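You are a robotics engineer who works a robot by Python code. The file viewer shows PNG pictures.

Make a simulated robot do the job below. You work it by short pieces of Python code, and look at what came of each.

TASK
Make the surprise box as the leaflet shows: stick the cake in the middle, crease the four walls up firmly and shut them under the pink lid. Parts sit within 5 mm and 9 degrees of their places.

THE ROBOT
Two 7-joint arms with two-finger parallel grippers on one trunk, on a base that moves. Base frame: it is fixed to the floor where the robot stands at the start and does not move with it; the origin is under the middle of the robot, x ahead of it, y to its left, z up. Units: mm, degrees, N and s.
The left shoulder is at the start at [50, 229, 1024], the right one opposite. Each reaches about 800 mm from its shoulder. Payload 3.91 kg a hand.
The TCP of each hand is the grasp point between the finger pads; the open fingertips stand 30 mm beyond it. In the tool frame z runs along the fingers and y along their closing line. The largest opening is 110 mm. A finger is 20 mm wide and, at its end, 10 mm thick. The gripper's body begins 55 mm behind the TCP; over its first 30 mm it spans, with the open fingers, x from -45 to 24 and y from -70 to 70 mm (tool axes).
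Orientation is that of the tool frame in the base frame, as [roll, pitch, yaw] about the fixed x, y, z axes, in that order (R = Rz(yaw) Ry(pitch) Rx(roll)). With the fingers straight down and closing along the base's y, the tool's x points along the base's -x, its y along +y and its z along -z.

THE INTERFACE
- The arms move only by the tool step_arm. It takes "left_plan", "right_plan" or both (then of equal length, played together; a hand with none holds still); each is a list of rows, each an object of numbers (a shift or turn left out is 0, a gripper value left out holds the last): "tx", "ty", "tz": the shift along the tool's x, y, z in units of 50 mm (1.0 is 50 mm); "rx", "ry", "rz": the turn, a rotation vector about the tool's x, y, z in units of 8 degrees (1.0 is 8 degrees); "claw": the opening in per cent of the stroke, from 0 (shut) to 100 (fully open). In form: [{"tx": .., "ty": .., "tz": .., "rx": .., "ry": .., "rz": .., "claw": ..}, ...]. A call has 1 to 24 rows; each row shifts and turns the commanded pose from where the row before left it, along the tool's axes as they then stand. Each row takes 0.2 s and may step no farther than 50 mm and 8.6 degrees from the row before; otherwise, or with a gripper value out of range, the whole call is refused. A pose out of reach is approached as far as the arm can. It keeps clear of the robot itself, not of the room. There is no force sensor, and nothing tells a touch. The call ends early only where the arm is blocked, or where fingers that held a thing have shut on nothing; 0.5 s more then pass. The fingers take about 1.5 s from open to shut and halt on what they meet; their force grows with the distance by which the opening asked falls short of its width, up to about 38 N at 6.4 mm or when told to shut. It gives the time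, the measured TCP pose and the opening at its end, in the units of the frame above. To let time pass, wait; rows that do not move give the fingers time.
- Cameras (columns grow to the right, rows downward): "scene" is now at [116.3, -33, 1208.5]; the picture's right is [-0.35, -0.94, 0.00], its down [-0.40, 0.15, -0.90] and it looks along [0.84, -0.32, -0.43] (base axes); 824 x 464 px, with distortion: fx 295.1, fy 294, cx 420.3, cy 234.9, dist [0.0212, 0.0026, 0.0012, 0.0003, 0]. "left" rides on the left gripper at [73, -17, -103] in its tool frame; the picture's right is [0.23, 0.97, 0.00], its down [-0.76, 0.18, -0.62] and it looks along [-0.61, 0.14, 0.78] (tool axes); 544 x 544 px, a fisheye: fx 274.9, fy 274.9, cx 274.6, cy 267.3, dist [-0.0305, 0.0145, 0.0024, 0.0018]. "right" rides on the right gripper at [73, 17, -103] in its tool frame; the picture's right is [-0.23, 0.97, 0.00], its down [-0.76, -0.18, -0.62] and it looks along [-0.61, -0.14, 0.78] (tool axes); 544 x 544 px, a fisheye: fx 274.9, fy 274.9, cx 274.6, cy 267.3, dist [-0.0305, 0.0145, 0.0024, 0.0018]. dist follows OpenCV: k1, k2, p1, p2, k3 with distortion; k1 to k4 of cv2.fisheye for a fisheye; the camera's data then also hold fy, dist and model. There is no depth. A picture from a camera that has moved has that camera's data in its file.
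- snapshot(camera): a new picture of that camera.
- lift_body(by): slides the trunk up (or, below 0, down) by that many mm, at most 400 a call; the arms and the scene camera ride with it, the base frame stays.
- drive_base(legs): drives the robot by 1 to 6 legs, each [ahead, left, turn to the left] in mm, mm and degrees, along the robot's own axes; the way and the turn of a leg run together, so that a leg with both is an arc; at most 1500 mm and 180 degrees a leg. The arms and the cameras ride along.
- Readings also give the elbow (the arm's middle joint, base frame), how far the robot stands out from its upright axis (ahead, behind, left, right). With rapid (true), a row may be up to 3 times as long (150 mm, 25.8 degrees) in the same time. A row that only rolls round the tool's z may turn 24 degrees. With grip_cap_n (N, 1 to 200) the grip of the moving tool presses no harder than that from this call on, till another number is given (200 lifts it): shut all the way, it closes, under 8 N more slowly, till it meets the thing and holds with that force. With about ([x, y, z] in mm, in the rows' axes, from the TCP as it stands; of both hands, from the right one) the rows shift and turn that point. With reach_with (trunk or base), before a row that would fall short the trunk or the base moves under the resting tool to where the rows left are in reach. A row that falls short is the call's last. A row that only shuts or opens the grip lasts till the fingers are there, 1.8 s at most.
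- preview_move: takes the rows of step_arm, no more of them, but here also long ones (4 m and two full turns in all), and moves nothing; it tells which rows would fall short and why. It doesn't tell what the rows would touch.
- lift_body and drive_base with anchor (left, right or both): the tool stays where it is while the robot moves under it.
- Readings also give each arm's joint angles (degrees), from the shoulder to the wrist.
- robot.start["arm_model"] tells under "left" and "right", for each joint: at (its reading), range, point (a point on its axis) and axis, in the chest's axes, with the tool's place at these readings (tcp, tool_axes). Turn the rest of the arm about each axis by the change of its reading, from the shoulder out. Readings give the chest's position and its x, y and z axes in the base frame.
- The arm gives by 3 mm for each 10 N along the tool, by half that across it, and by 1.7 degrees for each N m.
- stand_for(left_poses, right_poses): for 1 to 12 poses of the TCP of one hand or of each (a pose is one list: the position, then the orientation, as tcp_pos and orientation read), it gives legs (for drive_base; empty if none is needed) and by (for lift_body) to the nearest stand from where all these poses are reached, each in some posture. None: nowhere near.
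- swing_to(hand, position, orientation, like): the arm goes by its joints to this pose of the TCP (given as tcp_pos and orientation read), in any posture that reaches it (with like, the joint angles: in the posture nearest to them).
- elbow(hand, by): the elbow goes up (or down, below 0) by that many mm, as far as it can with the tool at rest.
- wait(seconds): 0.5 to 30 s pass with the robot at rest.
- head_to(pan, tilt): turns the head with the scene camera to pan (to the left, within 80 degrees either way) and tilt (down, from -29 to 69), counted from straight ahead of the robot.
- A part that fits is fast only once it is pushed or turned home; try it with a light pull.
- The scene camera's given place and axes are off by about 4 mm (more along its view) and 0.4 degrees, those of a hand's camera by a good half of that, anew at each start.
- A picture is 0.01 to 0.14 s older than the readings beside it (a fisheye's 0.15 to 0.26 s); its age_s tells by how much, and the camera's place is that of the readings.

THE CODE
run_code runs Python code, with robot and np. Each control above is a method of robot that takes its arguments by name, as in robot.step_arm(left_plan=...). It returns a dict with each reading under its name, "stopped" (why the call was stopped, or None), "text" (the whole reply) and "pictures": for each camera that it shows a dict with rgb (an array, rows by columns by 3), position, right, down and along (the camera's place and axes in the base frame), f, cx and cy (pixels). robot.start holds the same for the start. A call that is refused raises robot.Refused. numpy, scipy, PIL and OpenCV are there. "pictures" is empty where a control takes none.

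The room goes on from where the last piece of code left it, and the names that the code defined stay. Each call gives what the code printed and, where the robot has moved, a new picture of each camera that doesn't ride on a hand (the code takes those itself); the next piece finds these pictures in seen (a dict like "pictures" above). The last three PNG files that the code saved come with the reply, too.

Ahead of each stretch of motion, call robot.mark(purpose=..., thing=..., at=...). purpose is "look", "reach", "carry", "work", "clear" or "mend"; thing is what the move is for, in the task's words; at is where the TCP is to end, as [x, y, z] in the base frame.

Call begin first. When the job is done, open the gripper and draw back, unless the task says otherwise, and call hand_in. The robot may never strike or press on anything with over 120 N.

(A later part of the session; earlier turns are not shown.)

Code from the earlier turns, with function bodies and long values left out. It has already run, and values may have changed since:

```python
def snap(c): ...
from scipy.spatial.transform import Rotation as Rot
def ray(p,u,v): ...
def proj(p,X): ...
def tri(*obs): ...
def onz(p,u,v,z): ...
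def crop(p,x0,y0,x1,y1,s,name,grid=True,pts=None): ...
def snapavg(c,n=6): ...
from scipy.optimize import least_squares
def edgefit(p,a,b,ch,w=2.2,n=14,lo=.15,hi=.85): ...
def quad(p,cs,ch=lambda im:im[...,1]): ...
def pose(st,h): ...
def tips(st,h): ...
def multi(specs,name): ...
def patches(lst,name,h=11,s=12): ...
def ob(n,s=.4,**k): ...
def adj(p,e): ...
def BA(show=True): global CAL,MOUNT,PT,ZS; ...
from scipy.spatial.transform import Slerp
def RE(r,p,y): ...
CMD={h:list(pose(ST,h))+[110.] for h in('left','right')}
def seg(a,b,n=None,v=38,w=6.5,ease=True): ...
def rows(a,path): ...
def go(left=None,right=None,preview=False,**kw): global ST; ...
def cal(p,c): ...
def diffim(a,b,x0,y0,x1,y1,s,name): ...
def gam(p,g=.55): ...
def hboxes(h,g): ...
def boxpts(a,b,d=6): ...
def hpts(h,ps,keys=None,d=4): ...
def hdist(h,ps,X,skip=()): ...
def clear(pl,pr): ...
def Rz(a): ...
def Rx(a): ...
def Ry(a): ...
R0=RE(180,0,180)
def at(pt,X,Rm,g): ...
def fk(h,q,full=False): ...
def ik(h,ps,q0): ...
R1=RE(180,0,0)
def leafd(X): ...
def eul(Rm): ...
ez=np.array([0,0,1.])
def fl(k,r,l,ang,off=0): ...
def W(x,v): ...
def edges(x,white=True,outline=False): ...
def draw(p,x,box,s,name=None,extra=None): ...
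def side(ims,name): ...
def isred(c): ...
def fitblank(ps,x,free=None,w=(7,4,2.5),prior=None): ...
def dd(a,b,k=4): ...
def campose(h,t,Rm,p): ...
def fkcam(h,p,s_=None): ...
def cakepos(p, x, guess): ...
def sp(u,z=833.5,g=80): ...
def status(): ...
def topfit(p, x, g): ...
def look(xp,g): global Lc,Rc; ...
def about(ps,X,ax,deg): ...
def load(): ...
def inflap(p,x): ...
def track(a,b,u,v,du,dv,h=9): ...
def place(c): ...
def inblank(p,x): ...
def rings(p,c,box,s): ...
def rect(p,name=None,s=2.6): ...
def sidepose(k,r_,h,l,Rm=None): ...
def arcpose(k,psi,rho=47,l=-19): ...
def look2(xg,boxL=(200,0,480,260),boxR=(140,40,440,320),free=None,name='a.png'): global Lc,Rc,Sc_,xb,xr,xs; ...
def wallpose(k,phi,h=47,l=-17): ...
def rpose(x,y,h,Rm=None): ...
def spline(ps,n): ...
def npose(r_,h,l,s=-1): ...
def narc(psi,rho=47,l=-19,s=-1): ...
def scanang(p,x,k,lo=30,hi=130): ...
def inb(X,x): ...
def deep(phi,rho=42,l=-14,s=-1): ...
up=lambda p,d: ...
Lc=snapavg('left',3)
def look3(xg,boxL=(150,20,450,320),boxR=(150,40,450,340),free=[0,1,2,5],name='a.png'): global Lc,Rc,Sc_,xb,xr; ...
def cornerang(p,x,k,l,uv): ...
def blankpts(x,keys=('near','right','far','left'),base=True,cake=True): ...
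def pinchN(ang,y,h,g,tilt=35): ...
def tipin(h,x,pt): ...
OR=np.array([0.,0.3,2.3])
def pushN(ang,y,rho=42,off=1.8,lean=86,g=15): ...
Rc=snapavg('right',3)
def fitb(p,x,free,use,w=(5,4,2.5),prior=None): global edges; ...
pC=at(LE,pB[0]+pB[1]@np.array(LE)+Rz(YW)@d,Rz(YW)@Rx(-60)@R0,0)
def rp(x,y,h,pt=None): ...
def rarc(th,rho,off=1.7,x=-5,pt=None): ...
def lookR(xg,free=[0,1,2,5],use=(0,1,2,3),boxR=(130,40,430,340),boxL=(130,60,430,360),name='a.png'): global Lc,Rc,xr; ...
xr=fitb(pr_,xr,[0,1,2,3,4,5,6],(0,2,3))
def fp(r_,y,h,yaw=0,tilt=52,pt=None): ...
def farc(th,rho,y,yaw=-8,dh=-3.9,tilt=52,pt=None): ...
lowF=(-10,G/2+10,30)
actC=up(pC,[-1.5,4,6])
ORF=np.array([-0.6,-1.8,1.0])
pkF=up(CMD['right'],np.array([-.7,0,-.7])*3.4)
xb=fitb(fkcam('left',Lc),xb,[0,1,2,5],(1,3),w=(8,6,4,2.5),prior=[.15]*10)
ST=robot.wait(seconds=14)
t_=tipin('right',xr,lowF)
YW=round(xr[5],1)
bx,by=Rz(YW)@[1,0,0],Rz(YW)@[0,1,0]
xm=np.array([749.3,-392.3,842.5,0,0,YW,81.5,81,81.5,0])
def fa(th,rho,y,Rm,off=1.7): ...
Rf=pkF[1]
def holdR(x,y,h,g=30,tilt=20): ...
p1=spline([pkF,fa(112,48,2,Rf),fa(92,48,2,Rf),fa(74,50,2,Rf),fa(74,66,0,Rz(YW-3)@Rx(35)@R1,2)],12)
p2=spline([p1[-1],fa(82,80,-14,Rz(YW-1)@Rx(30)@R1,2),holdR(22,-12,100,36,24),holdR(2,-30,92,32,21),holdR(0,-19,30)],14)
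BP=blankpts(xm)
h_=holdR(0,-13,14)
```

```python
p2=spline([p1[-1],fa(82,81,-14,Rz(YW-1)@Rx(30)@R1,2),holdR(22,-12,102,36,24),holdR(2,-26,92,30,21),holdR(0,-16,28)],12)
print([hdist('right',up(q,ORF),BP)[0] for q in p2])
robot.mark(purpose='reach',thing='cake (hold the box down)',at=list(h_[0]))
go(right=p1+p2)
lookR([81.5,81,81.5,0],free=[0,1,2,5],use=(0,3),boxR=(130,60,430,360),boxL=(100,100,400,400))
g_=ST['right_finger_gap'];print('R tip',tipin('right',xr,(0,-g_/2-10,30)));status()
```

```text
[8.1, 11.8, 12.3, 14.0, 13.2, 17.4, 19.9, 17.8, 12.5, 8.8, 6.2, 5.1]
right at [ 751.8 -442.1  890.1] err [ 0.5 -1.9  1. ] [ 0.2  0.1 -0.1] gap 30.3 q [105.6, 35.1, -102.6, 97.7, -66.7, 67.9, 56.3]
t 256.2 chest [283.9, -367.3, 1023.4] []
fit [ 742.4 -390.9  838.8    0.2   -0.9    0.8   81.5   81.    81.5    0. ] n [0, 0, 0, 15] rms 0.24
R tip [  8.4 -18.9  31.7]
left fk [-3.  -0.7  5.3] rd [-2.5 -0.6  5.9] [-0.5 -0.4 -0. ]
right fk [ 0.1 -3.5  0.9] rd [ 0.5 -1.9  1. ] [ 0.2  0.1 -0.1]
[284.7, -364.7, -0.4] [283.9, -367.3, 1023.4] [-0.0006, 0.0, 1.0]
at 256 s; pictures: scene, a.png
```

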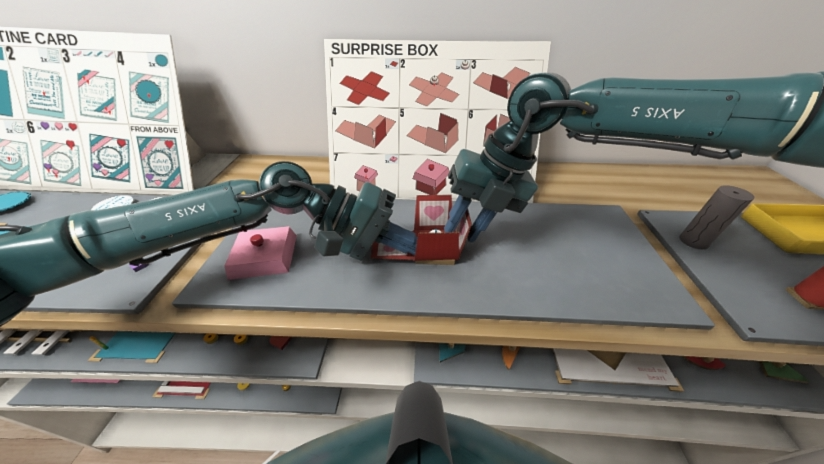

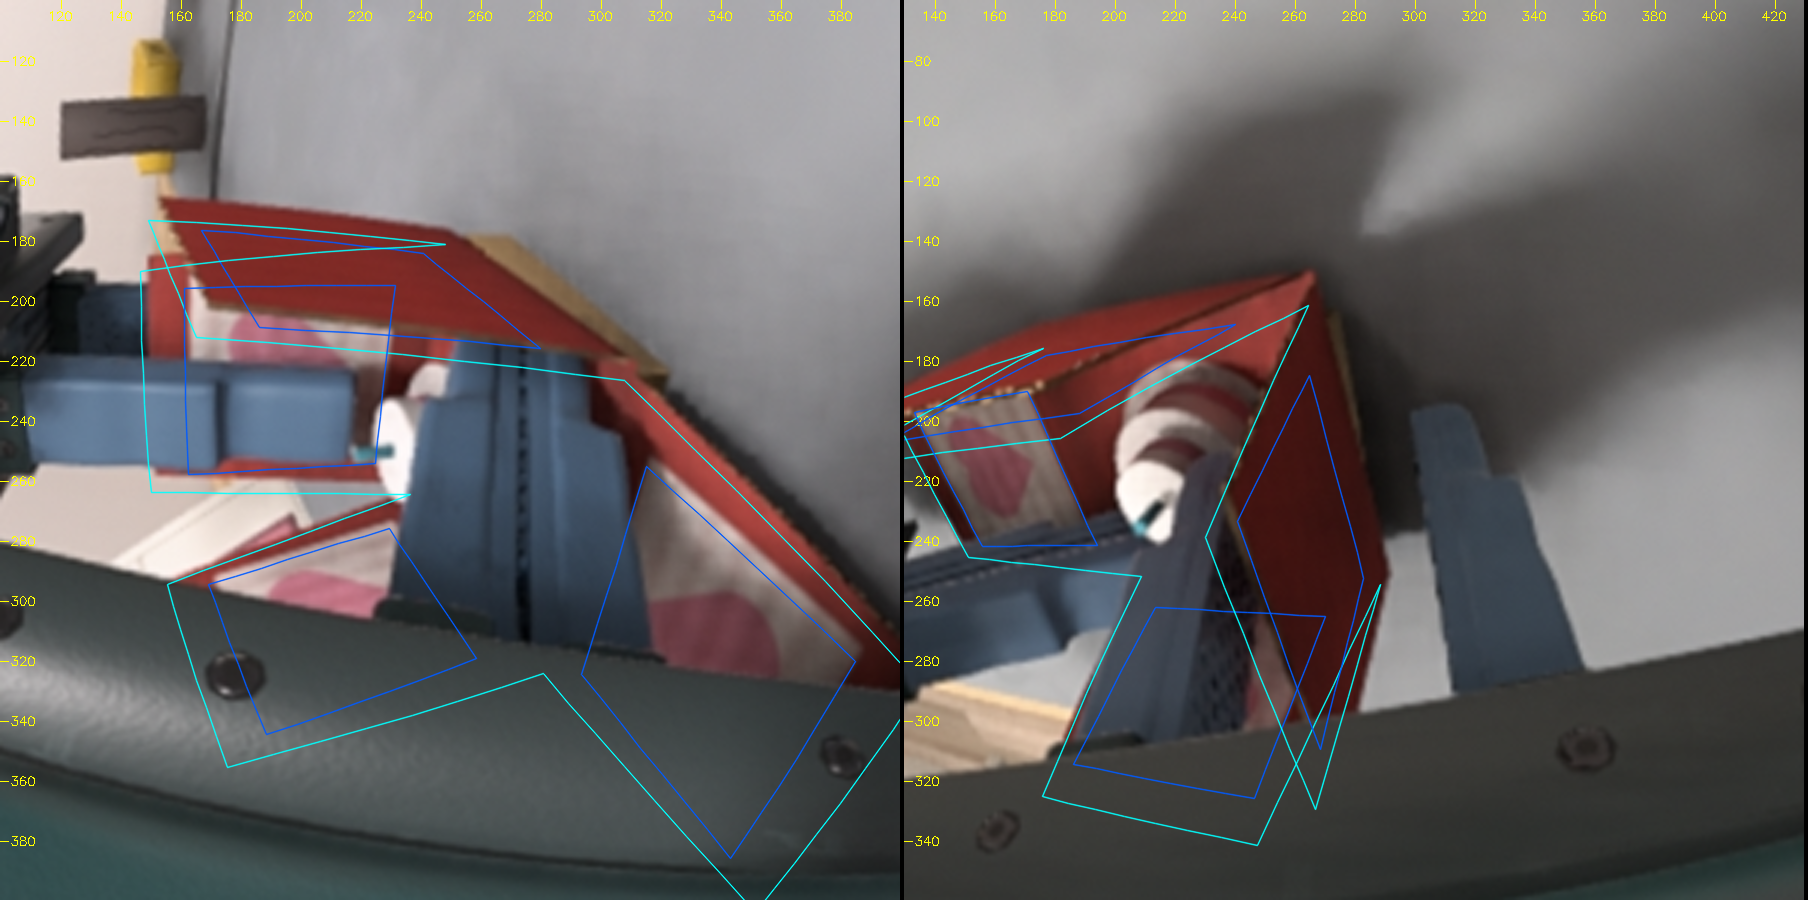

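```python
pr_=fkcam('right',Rc);xr=xm.copy();xr[1]-=1.5
def cakepts(x):
    P=[[0,0,31]]
    for r_,h in((17,12.6),(10.5,22.6)): P+=[[r_*np.cos(a),r_*np.sin(a),h] for a in np.linspace(0,6.28,20)]
    return W(x,np.array(P))
def fitpts(p,x,P,UV,free=(0,1,2),pr=.3):
    x=x.copy();free=list(free);x0=x[free].copy()
    def res(y):
        z=x.copy();z[free]=y;return np.r_[(proj(p,W(z,np.array(P(z) if callable(P) else P,float)))-UV).ravel(),pr*(y-x0)]
    s=least_squares(res,x0);x[free]=s.x;print('fit',x.round(1),s.fun[:2*len(UV)].round(1));return x
draw(pr_,xr,(120,130,330,310),6,'a.png',extra=np.vstack([cakepts(xr),tips(ST,'right')]));print(tipin('right',xr,(0,-g_/2-10,30)))
```

```text
[  0.7 -16.   28. ]
at 256 s; pictures: a.png
```

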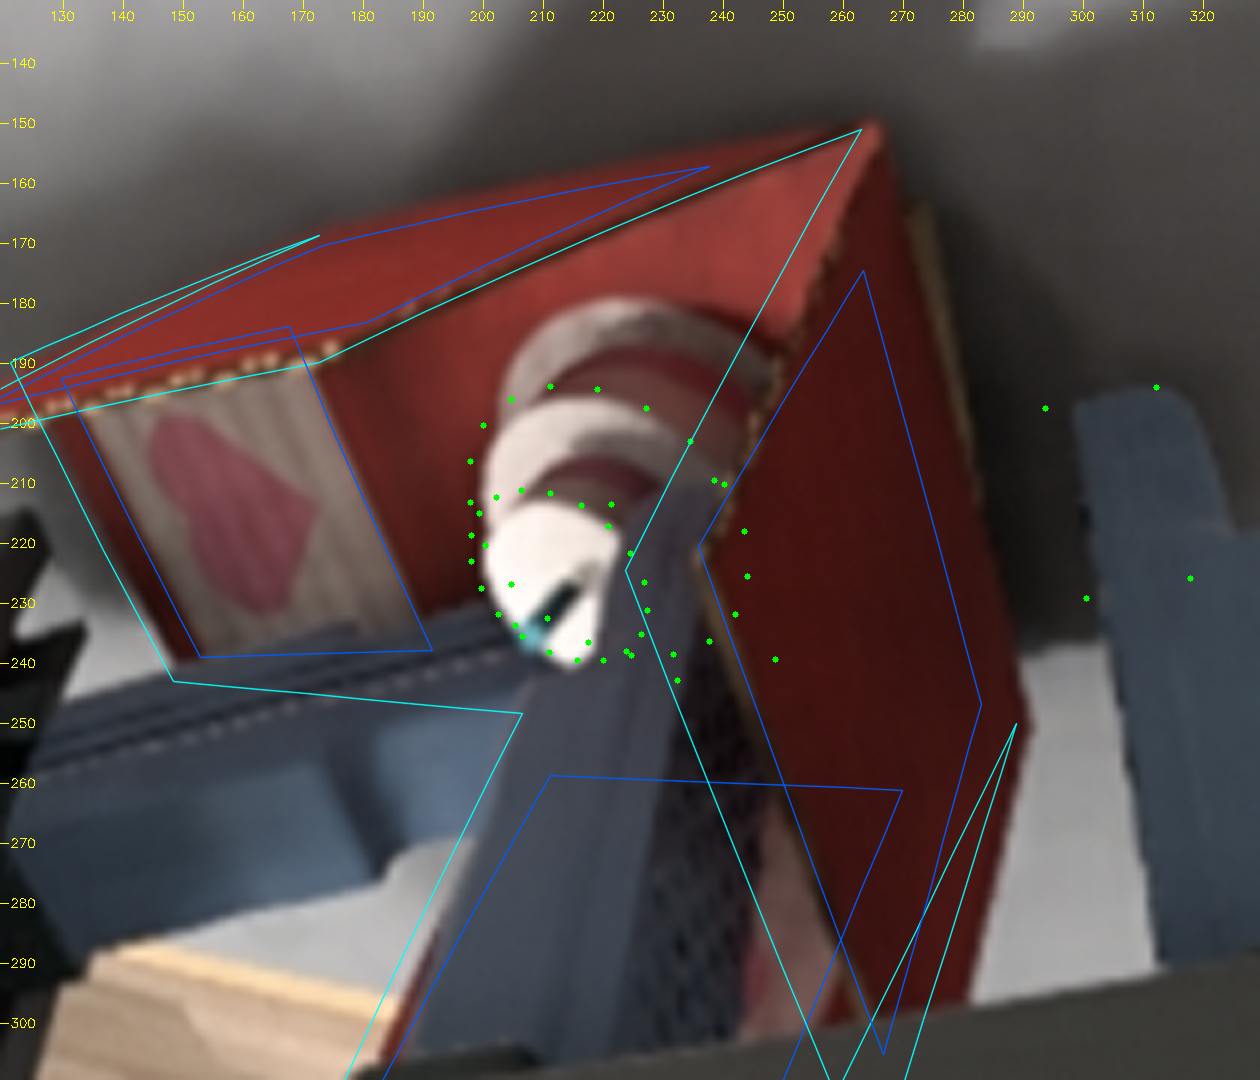

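```python
xl=np.array([749.,-397.2,844.3,0,0,YW,81.5,80,81,0]);OL=np.array([-2,.3,1.8]);GL=25
def lp(x,y,h,tilt=52,pt=None): return at((0,GL/2,30) if pt is None else pt,W(xl,[x,y,h])-OL,Rz(YW)@Rx(-tilt)@R0,25)
hR=holdR(0,-13.4,9.0)
pr=spline([CMD['right'],holdR(0,-13.6,17),hR],5)
e=lp(0,113,0)
pl_=[pC]*5+seg(pC,up(pC,[0,3,13]),2)+spline([up(pC,[0,3,13]),[pC[0]+[6,38,20],Rz(-1)@Rx(-57)@R0,10],up(e,[0,-4,16]),e],11)
BL=blankpts(xl);print([hdist('left',up(q,OL),BL)[0] for q in pl_[6:]])
robot.mark(purpose='reach',thing='left wall',at=list(e[0]))
if min(hdist('left',up(q,OL),BL)[0] for q in pl_[6:])>1.5:
    go(left=pl_,right=pr)
    Lc=snapavg('left',3);Rc=snapavg('right',3)
    xb=fitb(fkcam('left',Lc),xl,[0,1,2,3,4,5,7,8],(1,2,3),w=(8,5,3,2.5),prior=[.1]*6+[.02]*4)
    GL=ST['left_finger_gap'];print('L tip',tipin('left',xb,(0,GL/2,30)));status()
    side([draw(fkcam('left',Lc),xb,(100,60,400,360),3),draw(fkcam('right',Rc),xr,(100,80,400,380),3)],'a.png')
```

```text
[4.2, 5.3, 8.3, 11.3, 11.5, 11.3, 11.0, 10.4, 13.1, 14.4, 11.5, 9.0]
left at [ 744.7 -270.5  872.5] err [-2.7 -1.9  1.7] [-0.1 -0.3 -0.1] gap 23.9 q [79.1, 53.4, -82.1, 104.0, -58.5, 52.1, -141.5]
right at [ 750.6 -441.2  879. ] err [-0.6 -3.6  8.9] [ 0.7 -0.3 -0.1] gap 30.4 q [104.4, 35.1, -103.0, 98.4, -68.0, 66.0, 56.7]
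t 260.6 chest [283.9, -367.5, 1022.7] []
fit [ 749.  -397.3  842.5    0.3    0.6    1.3   81.5   77.7   81.2    0. ] n [0, 19, 28, 13] rms 0.23
L tip [ -1.3 110.6   1.8]
left fk [-2.7 -1.8  1.9] rd [-2.7 -1.9  1.7] [-0.1 -0.3 -0.1]
right fk [-0.5 -3.   8.4] rd [-0.6 -3.6  8.9] [ 0.7 -0.3 -0.1]
[284.7, -364.7, -0.4] [283.9, -367.5, 1022.7] [-0.0012, -0.0002, 1.0]
at 261 s; pictures: scene, a.png
```

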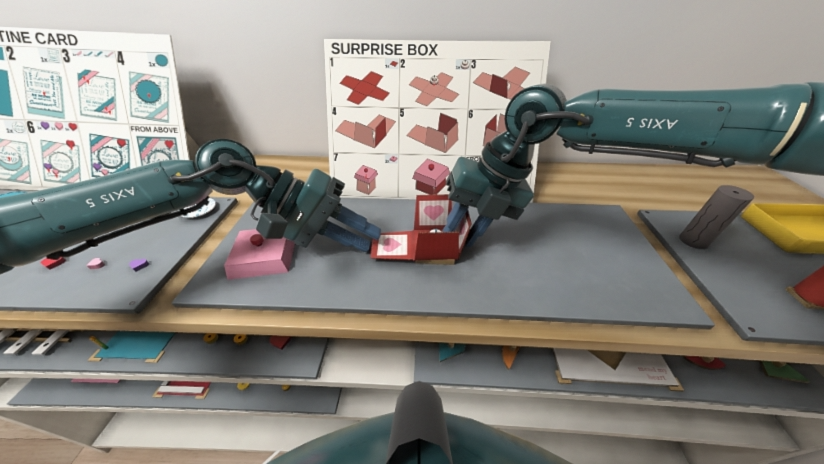

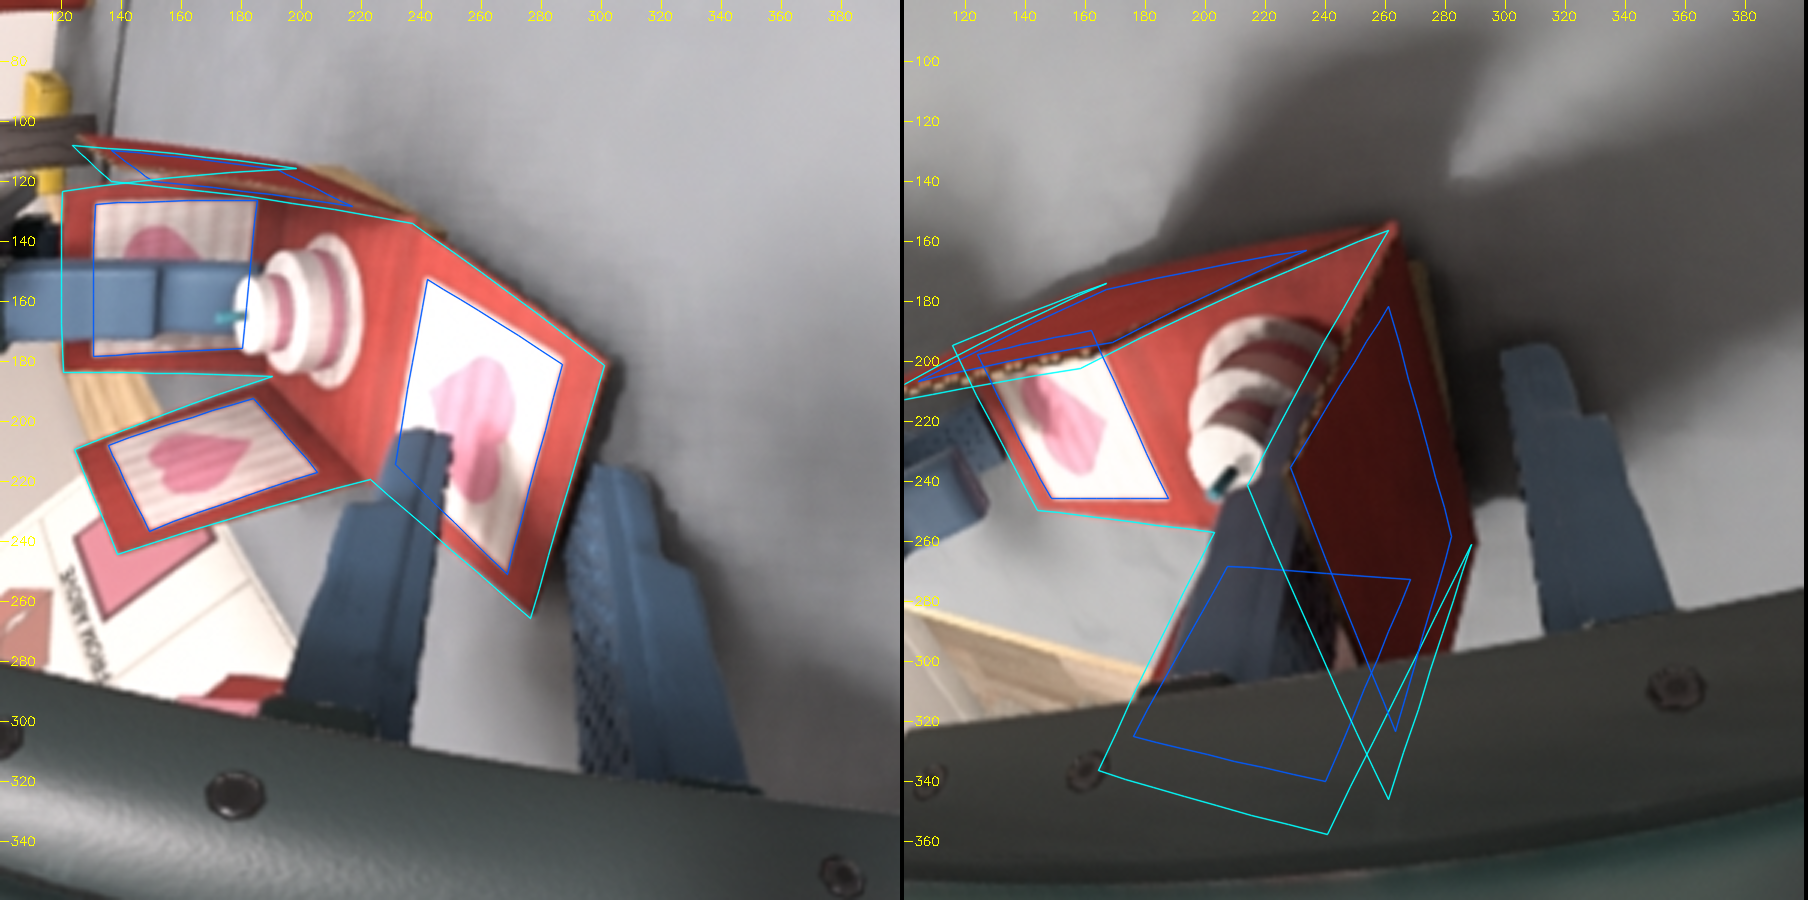

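```python
OL=OL+np.array([-1.3,-1.8,1.4])
p=[lp(0,109,-2.5),lp(0,107,-4.7),lp(0,103.8,-4.8),lp(0,101,-4.3),lp(0,99.5,0),lp(0,98,5)]
hR=holdR(0,-13.2,10.5)
robot.mark(purpose='work',thing='left wall',at=list(lp(0,5,38,58)[0]))
go(left=p,right=[hR])
def lookL(xg,free=[0,1,2,5],use=(1,2,3),boxL=(100,60,400,360),boxR=(60,80,360,380),name='a.png'):
    global Lc,Rc,xb
    Lc=snapavg('left',3);Rc=snapavg('right',3);xr[6:]=xg;xb[6:]=xg
    xb=fitb(fkcam('left',Lc),xb,free,use,w=(6,4,2.5),prior=[.15]*6+[.02]*4)
    side([draw(fkcam('left',Lc),xb,boxL,3),draw(fkcam('right',Rc),xr,boxR,3)],name)
lookL([81,79,81,8],free=[0,1,2,3,4,5,7,8,9]);print('L tip',tipin('left',xb,(0,GL/2,30)));status()
def larc(th,rho,tilt=52,pt=None,off=1.7,x=0):
    a=np.radians(th);return lp(x,35+rho*np.cos(a)+off*np.sin(a),rho*np.sin(a)-off*np.cos(a),tilt,pt)
lowL=(0,GL/2+10,30)
p2=spline([p[-1],lp(0,93.2,13.5),lp(0,83,23),larc(45,50),larc(67,50),larc(90,50),larc(112,50,55),larc(124,39,57,lowL),larc(133,36,58,lowL)],19)
actR=up(hR,[0,-3-4,7]);print([clear(up(q,OL),actR) for q in p2[-7:]],[hdist('left',up(q,OL),blankpts(xl,keys=('near','far'),base=False,cake=False))[0] for q in p2[-5:]])
```

```text
left at [ 747.4 -282.3  877.6] err [-1.7 -0.8  3.6] [ 0.  -0.3 -0.1] gap 23.9 q [79.7, 51.2, -82.1, 103.5, -59.7, 51.6, -139.3]
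right at [ 750.7 -440.9  879.1] err [-0.5 -3.5  7.5] [ 0.6 -0.3 -0.1] gap 30.3 q [104.4, 34.9, -103.0, 98.3, -68.0, 66.1, 56.7]
t 262.2 chest [284.0, -367.5, 1022.6] []
fit [ 749.2 -397.7  844.4    0.6    0.3    1.7   81.    78.4   80.8    8.6] n [0, 19, 28, 24] rms 0.3
L tip [ 1.7 97.2  3.1]
left fk [-1.6 -2.7  2.4] rd [-1.7 -0.8  3.6] [ 0.  -0.3 -0.1]
right fk [-0.5 -2.4  6.6] rd [-0.5 -3.5  7.5] [ 0.6 -0.3 -0.1]
[284.7, -364.8, -0.4] [284.0, -367.5, 1022.6] [-0.0011, -0.0002, 1.0]
[(37.4, 'slide', 'R'), (33.1, 'fin-', 'R'), (27.2, 'fin-', 'R'), (22.1, 'fin-', 'R'), (18.1, 'fin-', 'R'), (15.6, 'fin-', 'R'), (13.8, 'fin-', 'R')] [31.2, 30.9, 30.5, 30.0, 29.6]
at 262 s; pictures: scene, a.png
```

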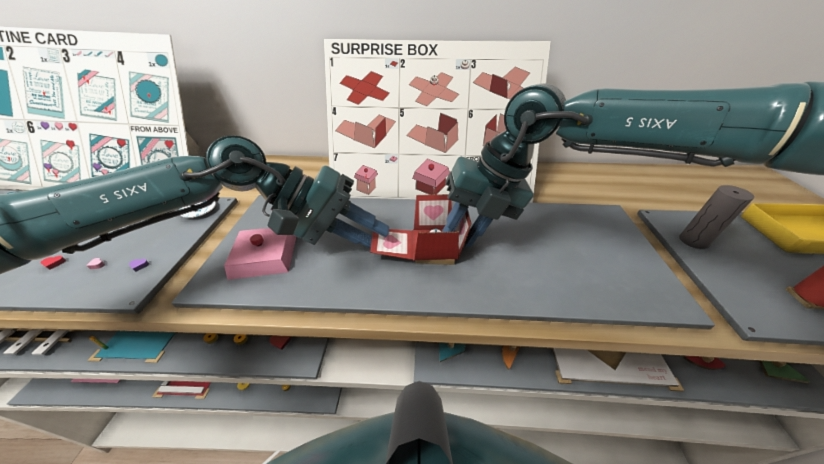

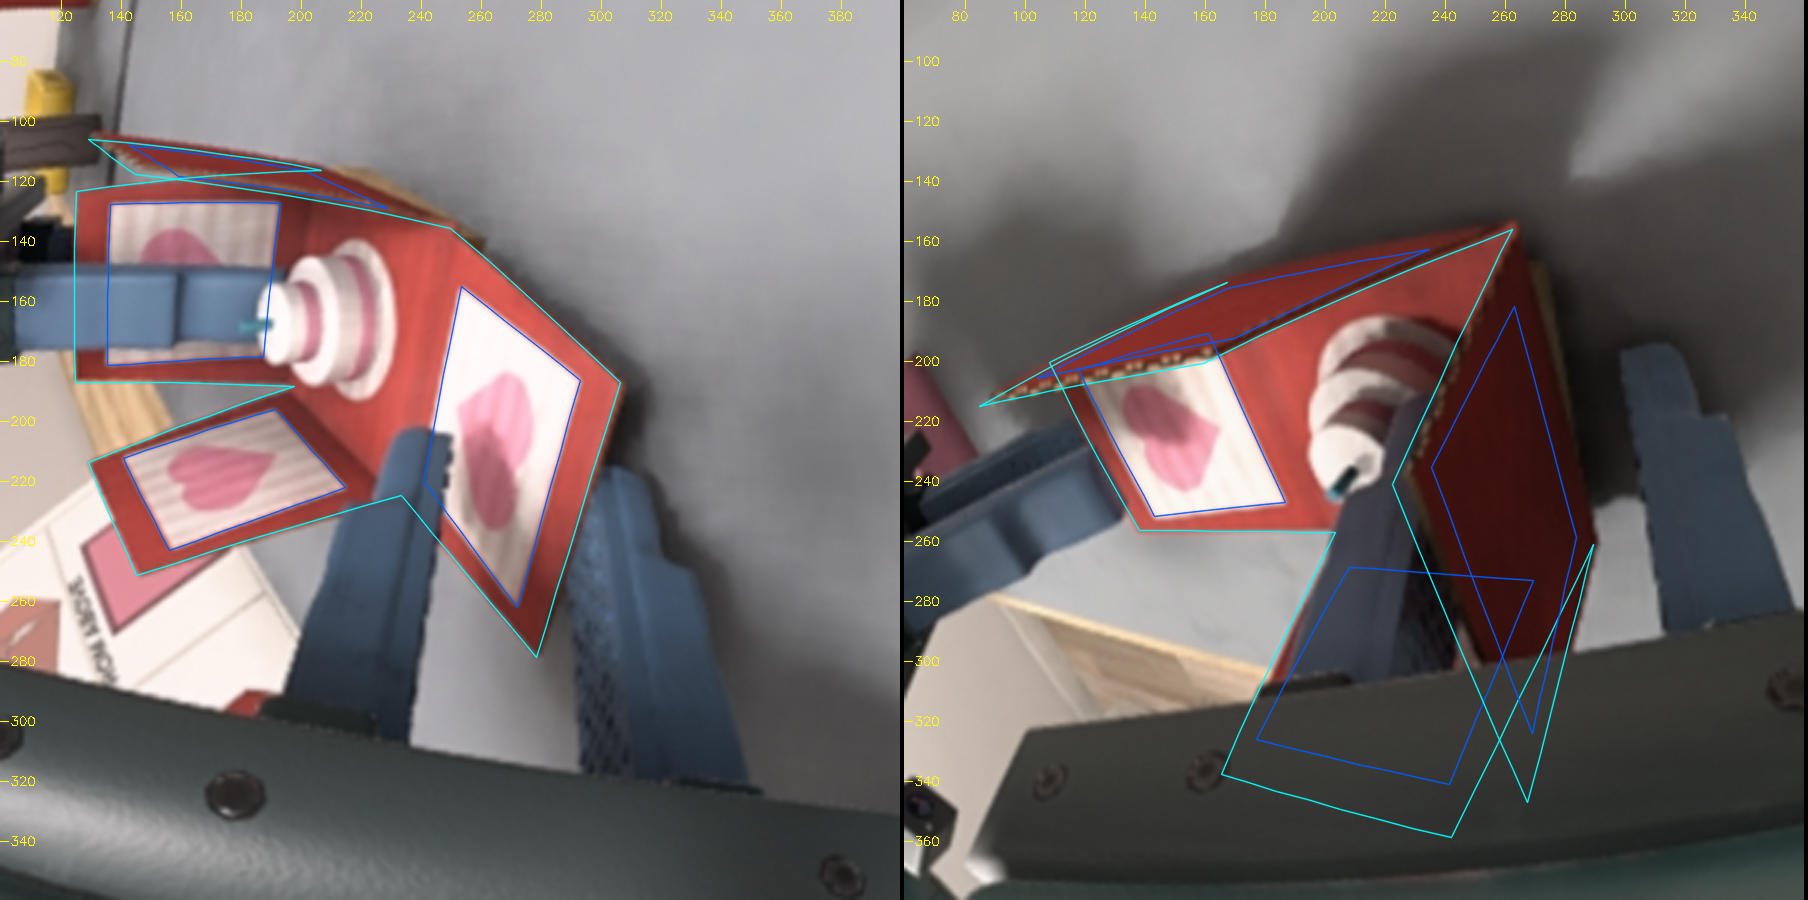

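```python
OL=OL+np.array([1.2,-.3,-1.4])
p2=spline([CMD['left'],lp(0,93.2,13.5),lp(0,83,23),larc(45,50),larc(67,50),larc(90,50.5),larc(112,51,55),larc(124,40,57,lowL),larc(133,36,58,lowL)],19)
go(left=p2)
lookL([81,79,81,133],use=(1,2),boxL=(130,80,430,380),boxR=(100,100,400,400));print('L tip',tipin('left',xb,lowL),inb(p2[-1][0]+OL+p2[-1][1]@lowL,xl).round(1));status()
```

```text
left at [ 748.8 -370.7  906.1] err [-1.6 -0.8  1.6] [-0.   0.  -0.1] gap 23.9 q [81.3, 39.9, -81.8, 101.8, -62.4, 44.1, -130.7]
t 266.4 chest [283.5, -367.0, 1024.9] []
fit [ 746.8 -395.6  843.9    0.6    0.3    2.9   81.    79.    81.   133. ] n [0, 10, 7, 0] rms 0.35
L tip [ 2.4 12.  29.4] [-0.  11.7 27.5]
left fk [-2.1 -0.1  3.4] rd [-1.6 -0.8  1.6] [-0.   0.  -0.1]
right fk [-0.9 -1.9  7.5] rd [-0.5 -3.5  7.5] [ 0.6 -0.3 -0.1]
[284.7, -364.7, -0.4] [283.5, -367.0, 1024.9] [-0.0011, -0.0002, 1.0]
at 266 s; pictures: scene, a.png
```

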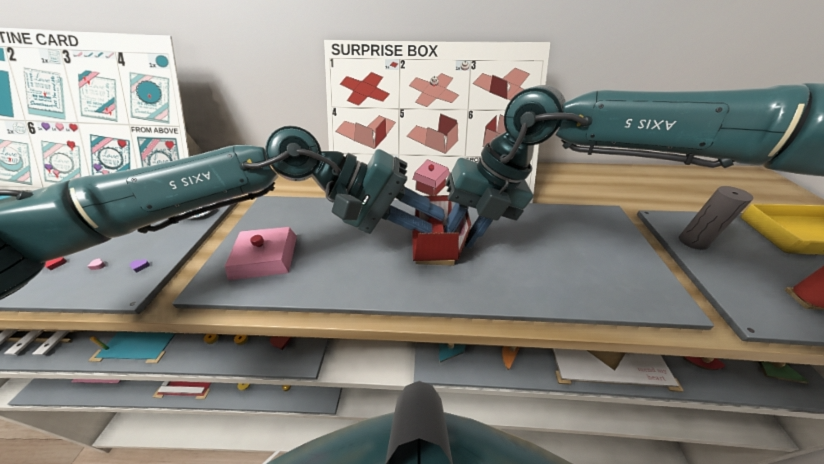

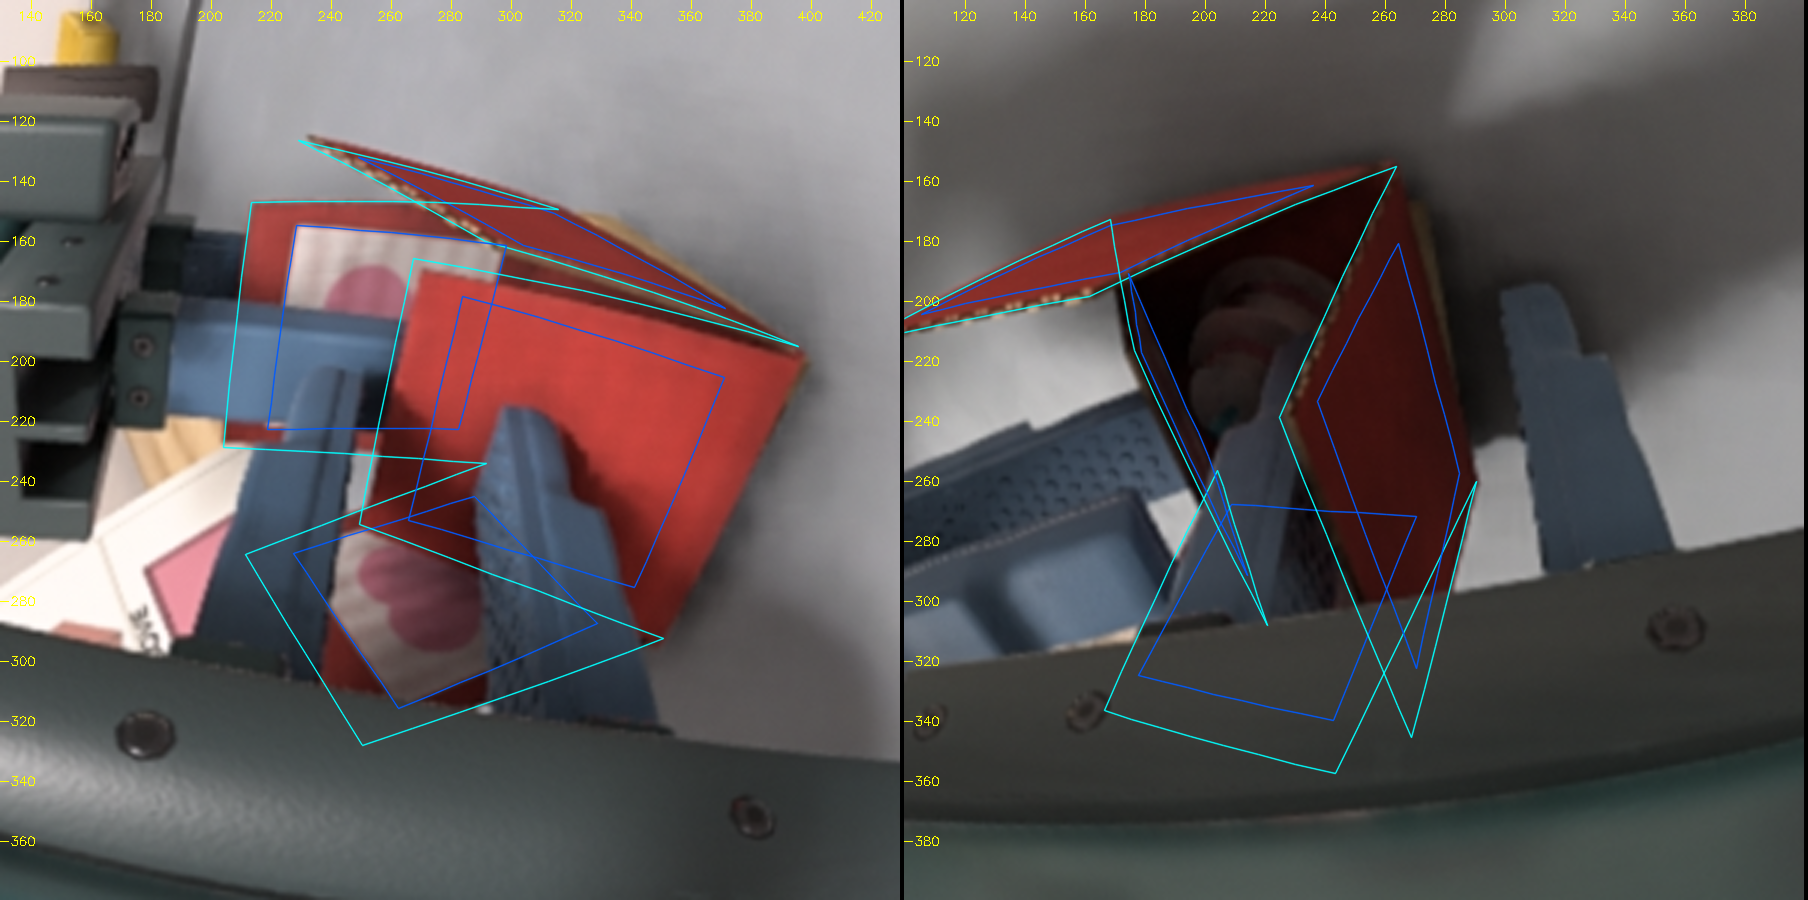

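```python
pkL=up(CMD['left'],(-by*.7-ez*.7)*3.6)
go(left=seg(CMD['left'],pkL,2))
lookL([81,79,81,137],free=[0,1,2],use=(1,2),boxL=(130,80,430,380),boxR=(100,100,400,400));print('L tip',tipin('left',xb,lowL));status()
Sc_=snapavg('scene',6);crop(Sc_,215,215,310,290,10,'b.png')
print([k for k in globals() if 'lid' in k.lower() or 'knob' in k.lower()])
```

```text
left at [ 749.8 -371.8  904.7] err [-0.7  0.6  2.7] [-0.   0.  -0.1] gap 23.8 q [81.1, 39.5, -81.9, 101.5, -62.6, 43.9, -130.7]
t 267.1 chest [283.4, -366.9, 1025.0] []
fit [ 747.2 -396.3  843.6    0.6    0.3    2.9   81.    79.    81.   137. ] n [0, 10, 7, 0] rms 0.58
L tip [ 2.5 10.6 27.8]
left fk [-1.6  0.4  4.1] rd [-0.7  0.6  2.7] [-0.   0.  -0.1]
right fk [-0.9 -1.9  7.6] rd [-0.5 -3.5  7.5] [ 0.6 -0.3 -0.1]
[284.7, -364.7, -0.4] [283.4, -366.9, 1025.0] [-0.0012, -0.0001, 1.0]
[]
at 267 s; pictures: scene, a.png, b.png
```

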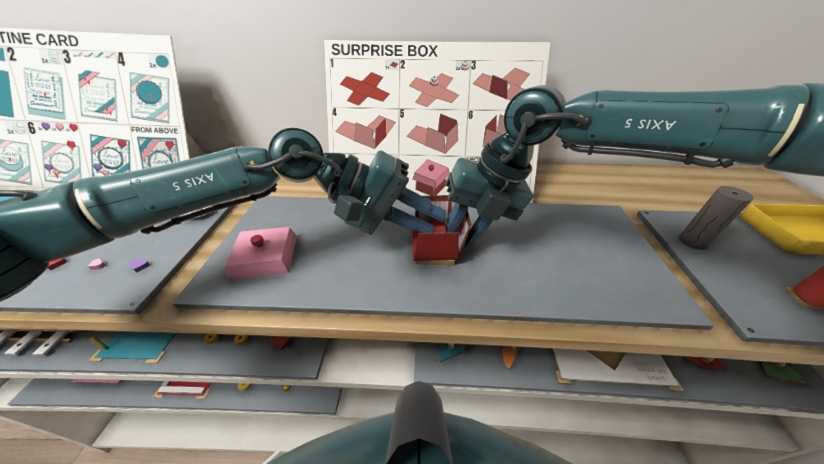

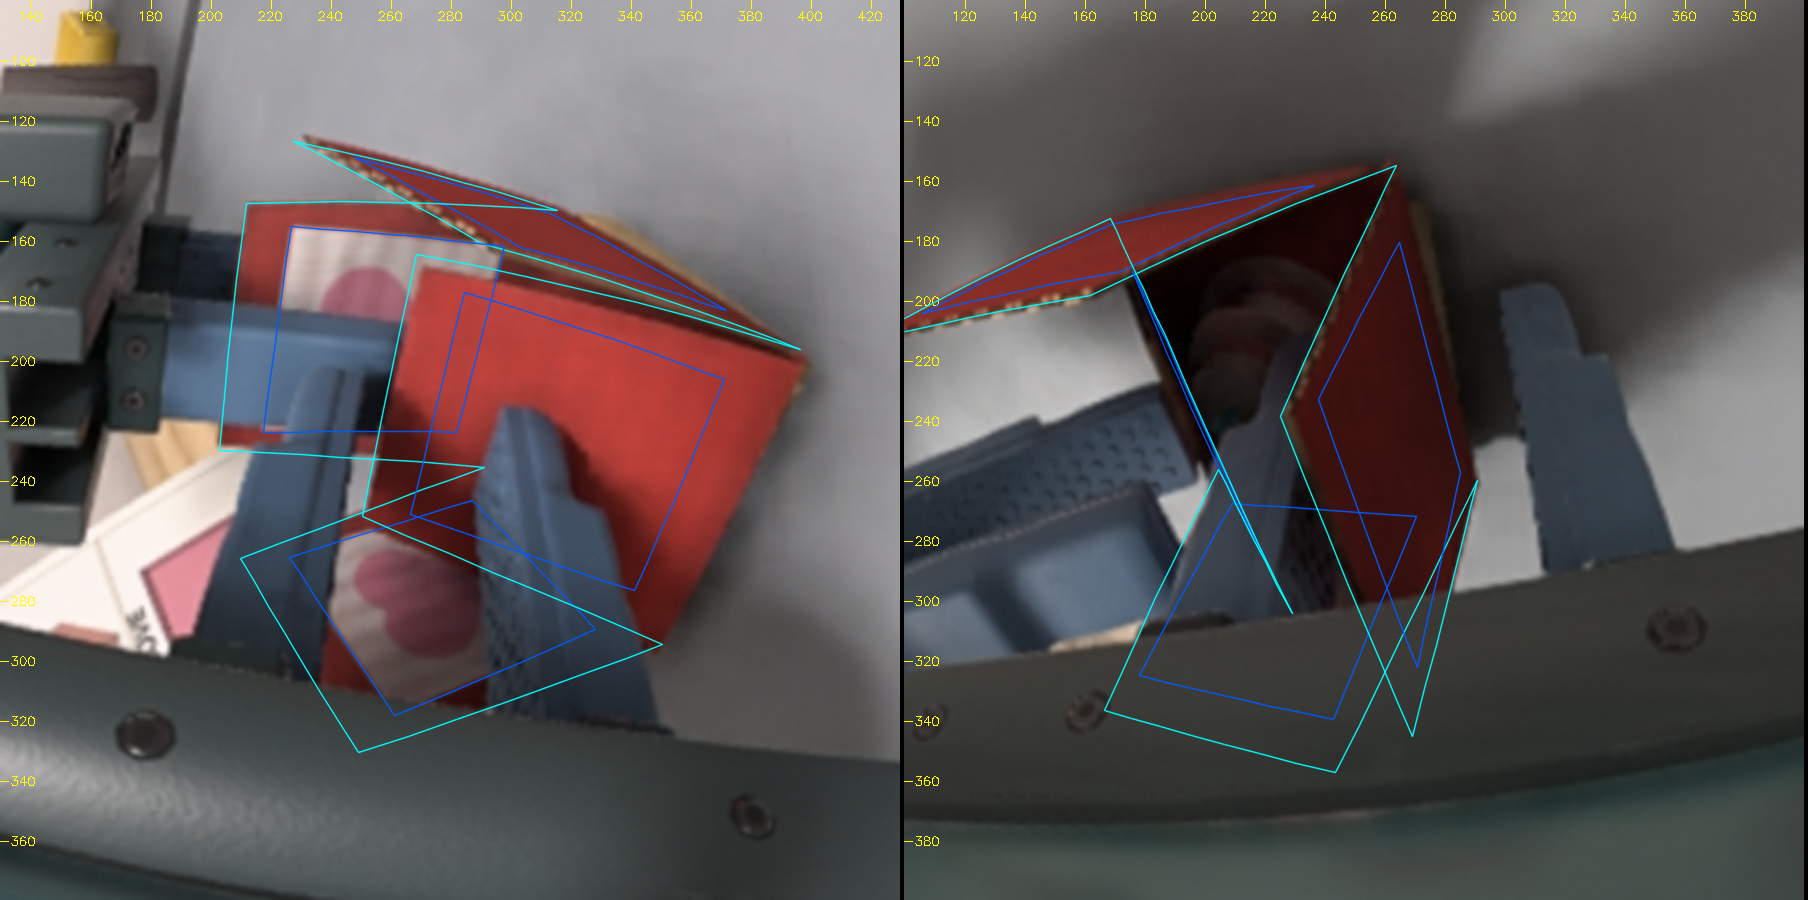

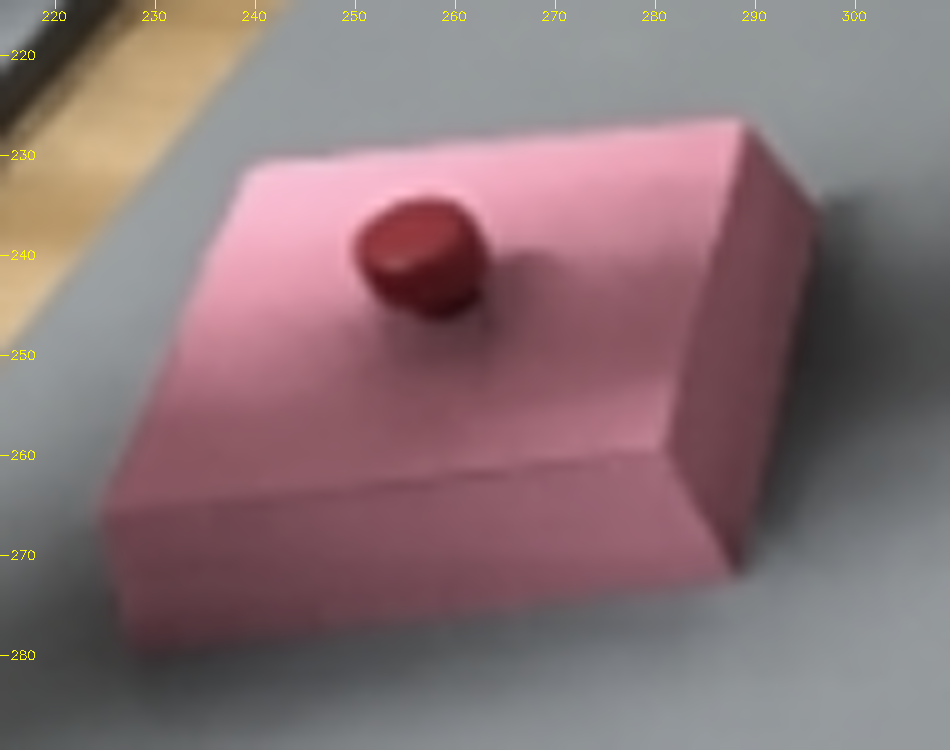

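```python
pkL=up(pkL,(-by*.7-ez*.7)*1.0)
go(left=[pkL])
ST=robot.wait(seconds=14)
ps_=cal(Sc_,'scene')
def lidpts(l):  # l=[cx,cy,ztop,roll,pitch,yaw,a_top,a_bot,h]
    S=np.array([[1,1],[1,-1],[-1,-1],[-1,1]])
    return np.vstack([np.c_[S*l[6]/2,np.zeros(4)],np.c_[S*l[7]/2,-l[8]*np.ones(4)]])
UV=np.array([(239.7,231),(289,226.3),(281,259.4),(224.7,265.7),(296.6,236.5),(288.7,272.2),(227.5,280)])
def res(v):
    l=np.array([v[0],v[1],829.5+v[5],0,0,v[2],v[3],v[4],v[5]]);return (proj(ps_,W(l,lidpts(l)[[0,1,2,3,5,6,7]]))-UV).ravel()
s=least_squares(res,[737,-114,8,80,88,26]);v=s.x;print(v.round(1),s.fun.round(1))
LID=np.array([v[0],v[1],829.5+v[5],0,0,v[2],v[3],v[4],v[5]])
for hk in(12,14,16,18): print(hk,proj(ps_,W(LID,[[0,0,hk],[0,8,hk-3],[0,-8,hk-3]])).round(1).tolist())
lookL([81,79,81,137],free=[0,1,2,5],use=(1,2),boxL=(130,80,430,380),boxR=(100,100,400,400));print('L tip',tipin('left',xb,lowL));status()
```

```text
left at [ 749.8 -371.9  904.5] err [-0.7  1.2  3.2] [ 0.  -0.2  0.1] gap 23.7 q [81.1, 39.5, -82.0, 101.6, -62.8, 43.7, -130.6]
t 267.5 chest [283.4, -366.8, 1025.0] []
[ 733.5 -115.4    9.3   78.2   87.3   26.5] [ 0.   0.2  0.1  0.  -0.3 -0.1 -0.2  0.1 -0.  -0.8 -0.1  0.5  0.5  0. ]
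12 [[256.5, 239.1], [251.7, 241.0], [262.6, 239.9]]
14 [[256.0, 238.1], [251.2, 240.1], [262.1, 239.0]]
16 [[255.5, 237.2], [250.7, 239.2], [261.7, 238.0]]
18 [[255.0, 236.2], [250.2, 238.2], [261.2, 237.1]]
fit [ 747.9 -394.9  843.9    0.6    0.3    2.7   81.    79.    81.   137. ] n [0, 10, 7, 0] rms 0.29
L tip [ 2.4  9.9 26.8]
left fk [-1.1  1.7  4. ] rd [-0.8  1.2  3.1] [ 0.  -0.2  0.1]
right fk [-1.  -2.1  6.9] rd [-0.5 -3.4  7.5] [ 0.6 -0.3 -0.1]
[284.7, -364.7, -0.4] [283.4, -366.8, 1024.9] [-0.0012, 0.0, 1.0]
at 282 s; pictures: scene, a.png
```

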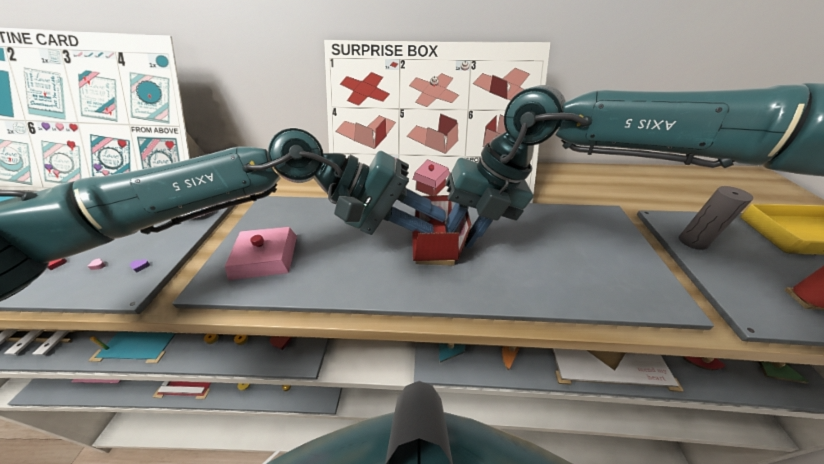

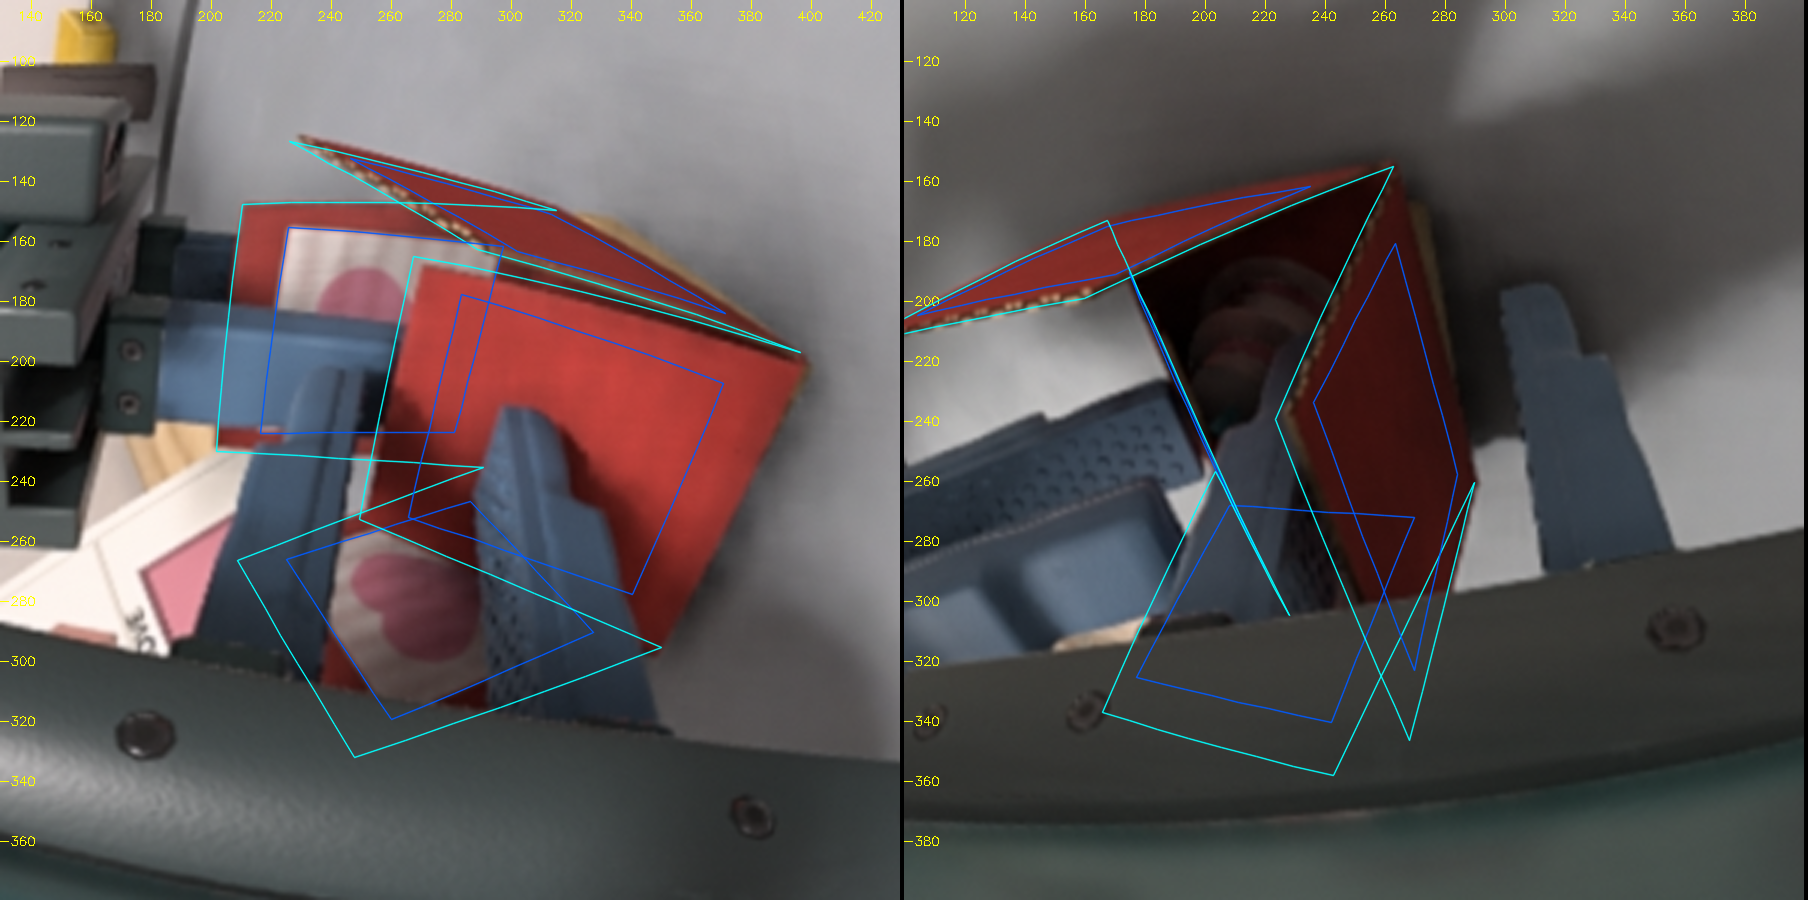

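```python
p=spline([pkL,larc(124,41,57,lowL),larc(112,52,55),larc(90,52),larc(72,54),lp(0,68,56,48)],12)
robot.mark(purpose='clear',thing='left wall',at=list(p[-1][0]))
go(left=p)
lookL([81,79,81,81],free=[0,1,2,5],use=(1,2),boxL=(130,80,430,380),boxR=(40,100,340,400));status()
YW=2.2;xm[5]=YW;xl[5]=YW;xm[6:]=[81,79,81,81];xl[6:]=xm[6:];xm[1]=-393.3;bx,by=Rz(YW)@[1,0,0],Rz(YW)@[0,1,0]
def clampR(y,h,g,tilt=66,x=0): return at((-10,0,30),W(xm,[x,y,h])-OR,Rz(YW)@Rx(tilt)@R1@Rz(-90),g)
OR=np.array([-.5,0,1.5])
e=clampR(-68,8,106);a=holdR(0,-27,86)
sl=Slerp([0,1],Rot.from_matrix([a[1],e[1]]))
m1=at((0,0,30),W(xm,[0,-88,78]),sl(.3).as_matrix(),45);m2=at((0,0,30),W(xm,[0,-92,42]),sl(.72).as_matrix(),85)
prr=spline([hR,holdR(0,-15.5,36),a],6)[:-1]+[a]+spline([a,m1,m2,e],16)
BP=blankpts(xm);print([hdist('right',up(q,ORF),BP)[0] for q in prr],[hpts('right',q)[:,2].min().round() for q in prr[6::2]])
RK=Rz(LID[5])@R0
preK=at((0,0,30),LID[:3]+[2,0,36],RK,42)
c=CMD['left'];sl=Slerp([0,1],Rot.from_matrix([c[1],RK]))
pll=spline([c,[c[0]*.5+preK[0]*.5+[0,0,14],sl(.5).as_matrix(),35],preK],18)
go(left=pll,right=prr,preview=True)
fin=clampR(-18,-5,73)
for yy,hh in((-12,86),(0,70)): print(clear(at((0,0,30),W(xm,[0,yy,hh+2]),Rz(YW)@R0,15),up(fin,OR)))
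print(hpts('right',up(fin,OR))[:,2].min())
```

```text
left at [ 745.2 -313.8  927.2] err [-3.6 -0.7 -0.3] [ 0.  -0.2  0.2] gap 23.9 q [89.6, 45.9, -83.7, 103.6, -61.8, 55.3, -127.7]
t 284.4 chest [284.3, -367.3, 1022.9] []
fit [ 748.4 -396.4  841.9    0.6    0.3    2.3   81.    79.    81.    81. ] n [0, 19, 9, 0] rms 0.2
left fk [-3.  -0.7  0.6] rd [-3.6 -0.7 -0.3] [ 0.  -0.2  0.2]
right fk [ 0.  -2.4  6.9] rd [-0.5 -3.4  7.5] [ 0.6 -0.3 -0.1]
[284.7, -364.7, -0.4] [284.3, -367.3, 1022.9] [-0.0011, -0.0002, 1.0]
[3.2, 9.4, 12.3, 12.8, 13.6, 16.3, 16.4, 16.4, 19.9, 23.9, 27.6, 29.3, 28.1, 25.3, 21.9, 22.1, 27.1, 29.6, 30.2, 30.0, 29.6, 28.9] [np.float64(909.0), np.float64(906.0), np.float64(903.0), np.float64(895.0), np.float64(876.0), np.float64(862.0), np.float64(855.0), np.float64(850.0)]
every row is in reach
(34.3, 'cam', 'R')
(30.1, 'cam', 'R')
837.5
at 284 s; pictures: scene, a.png
```

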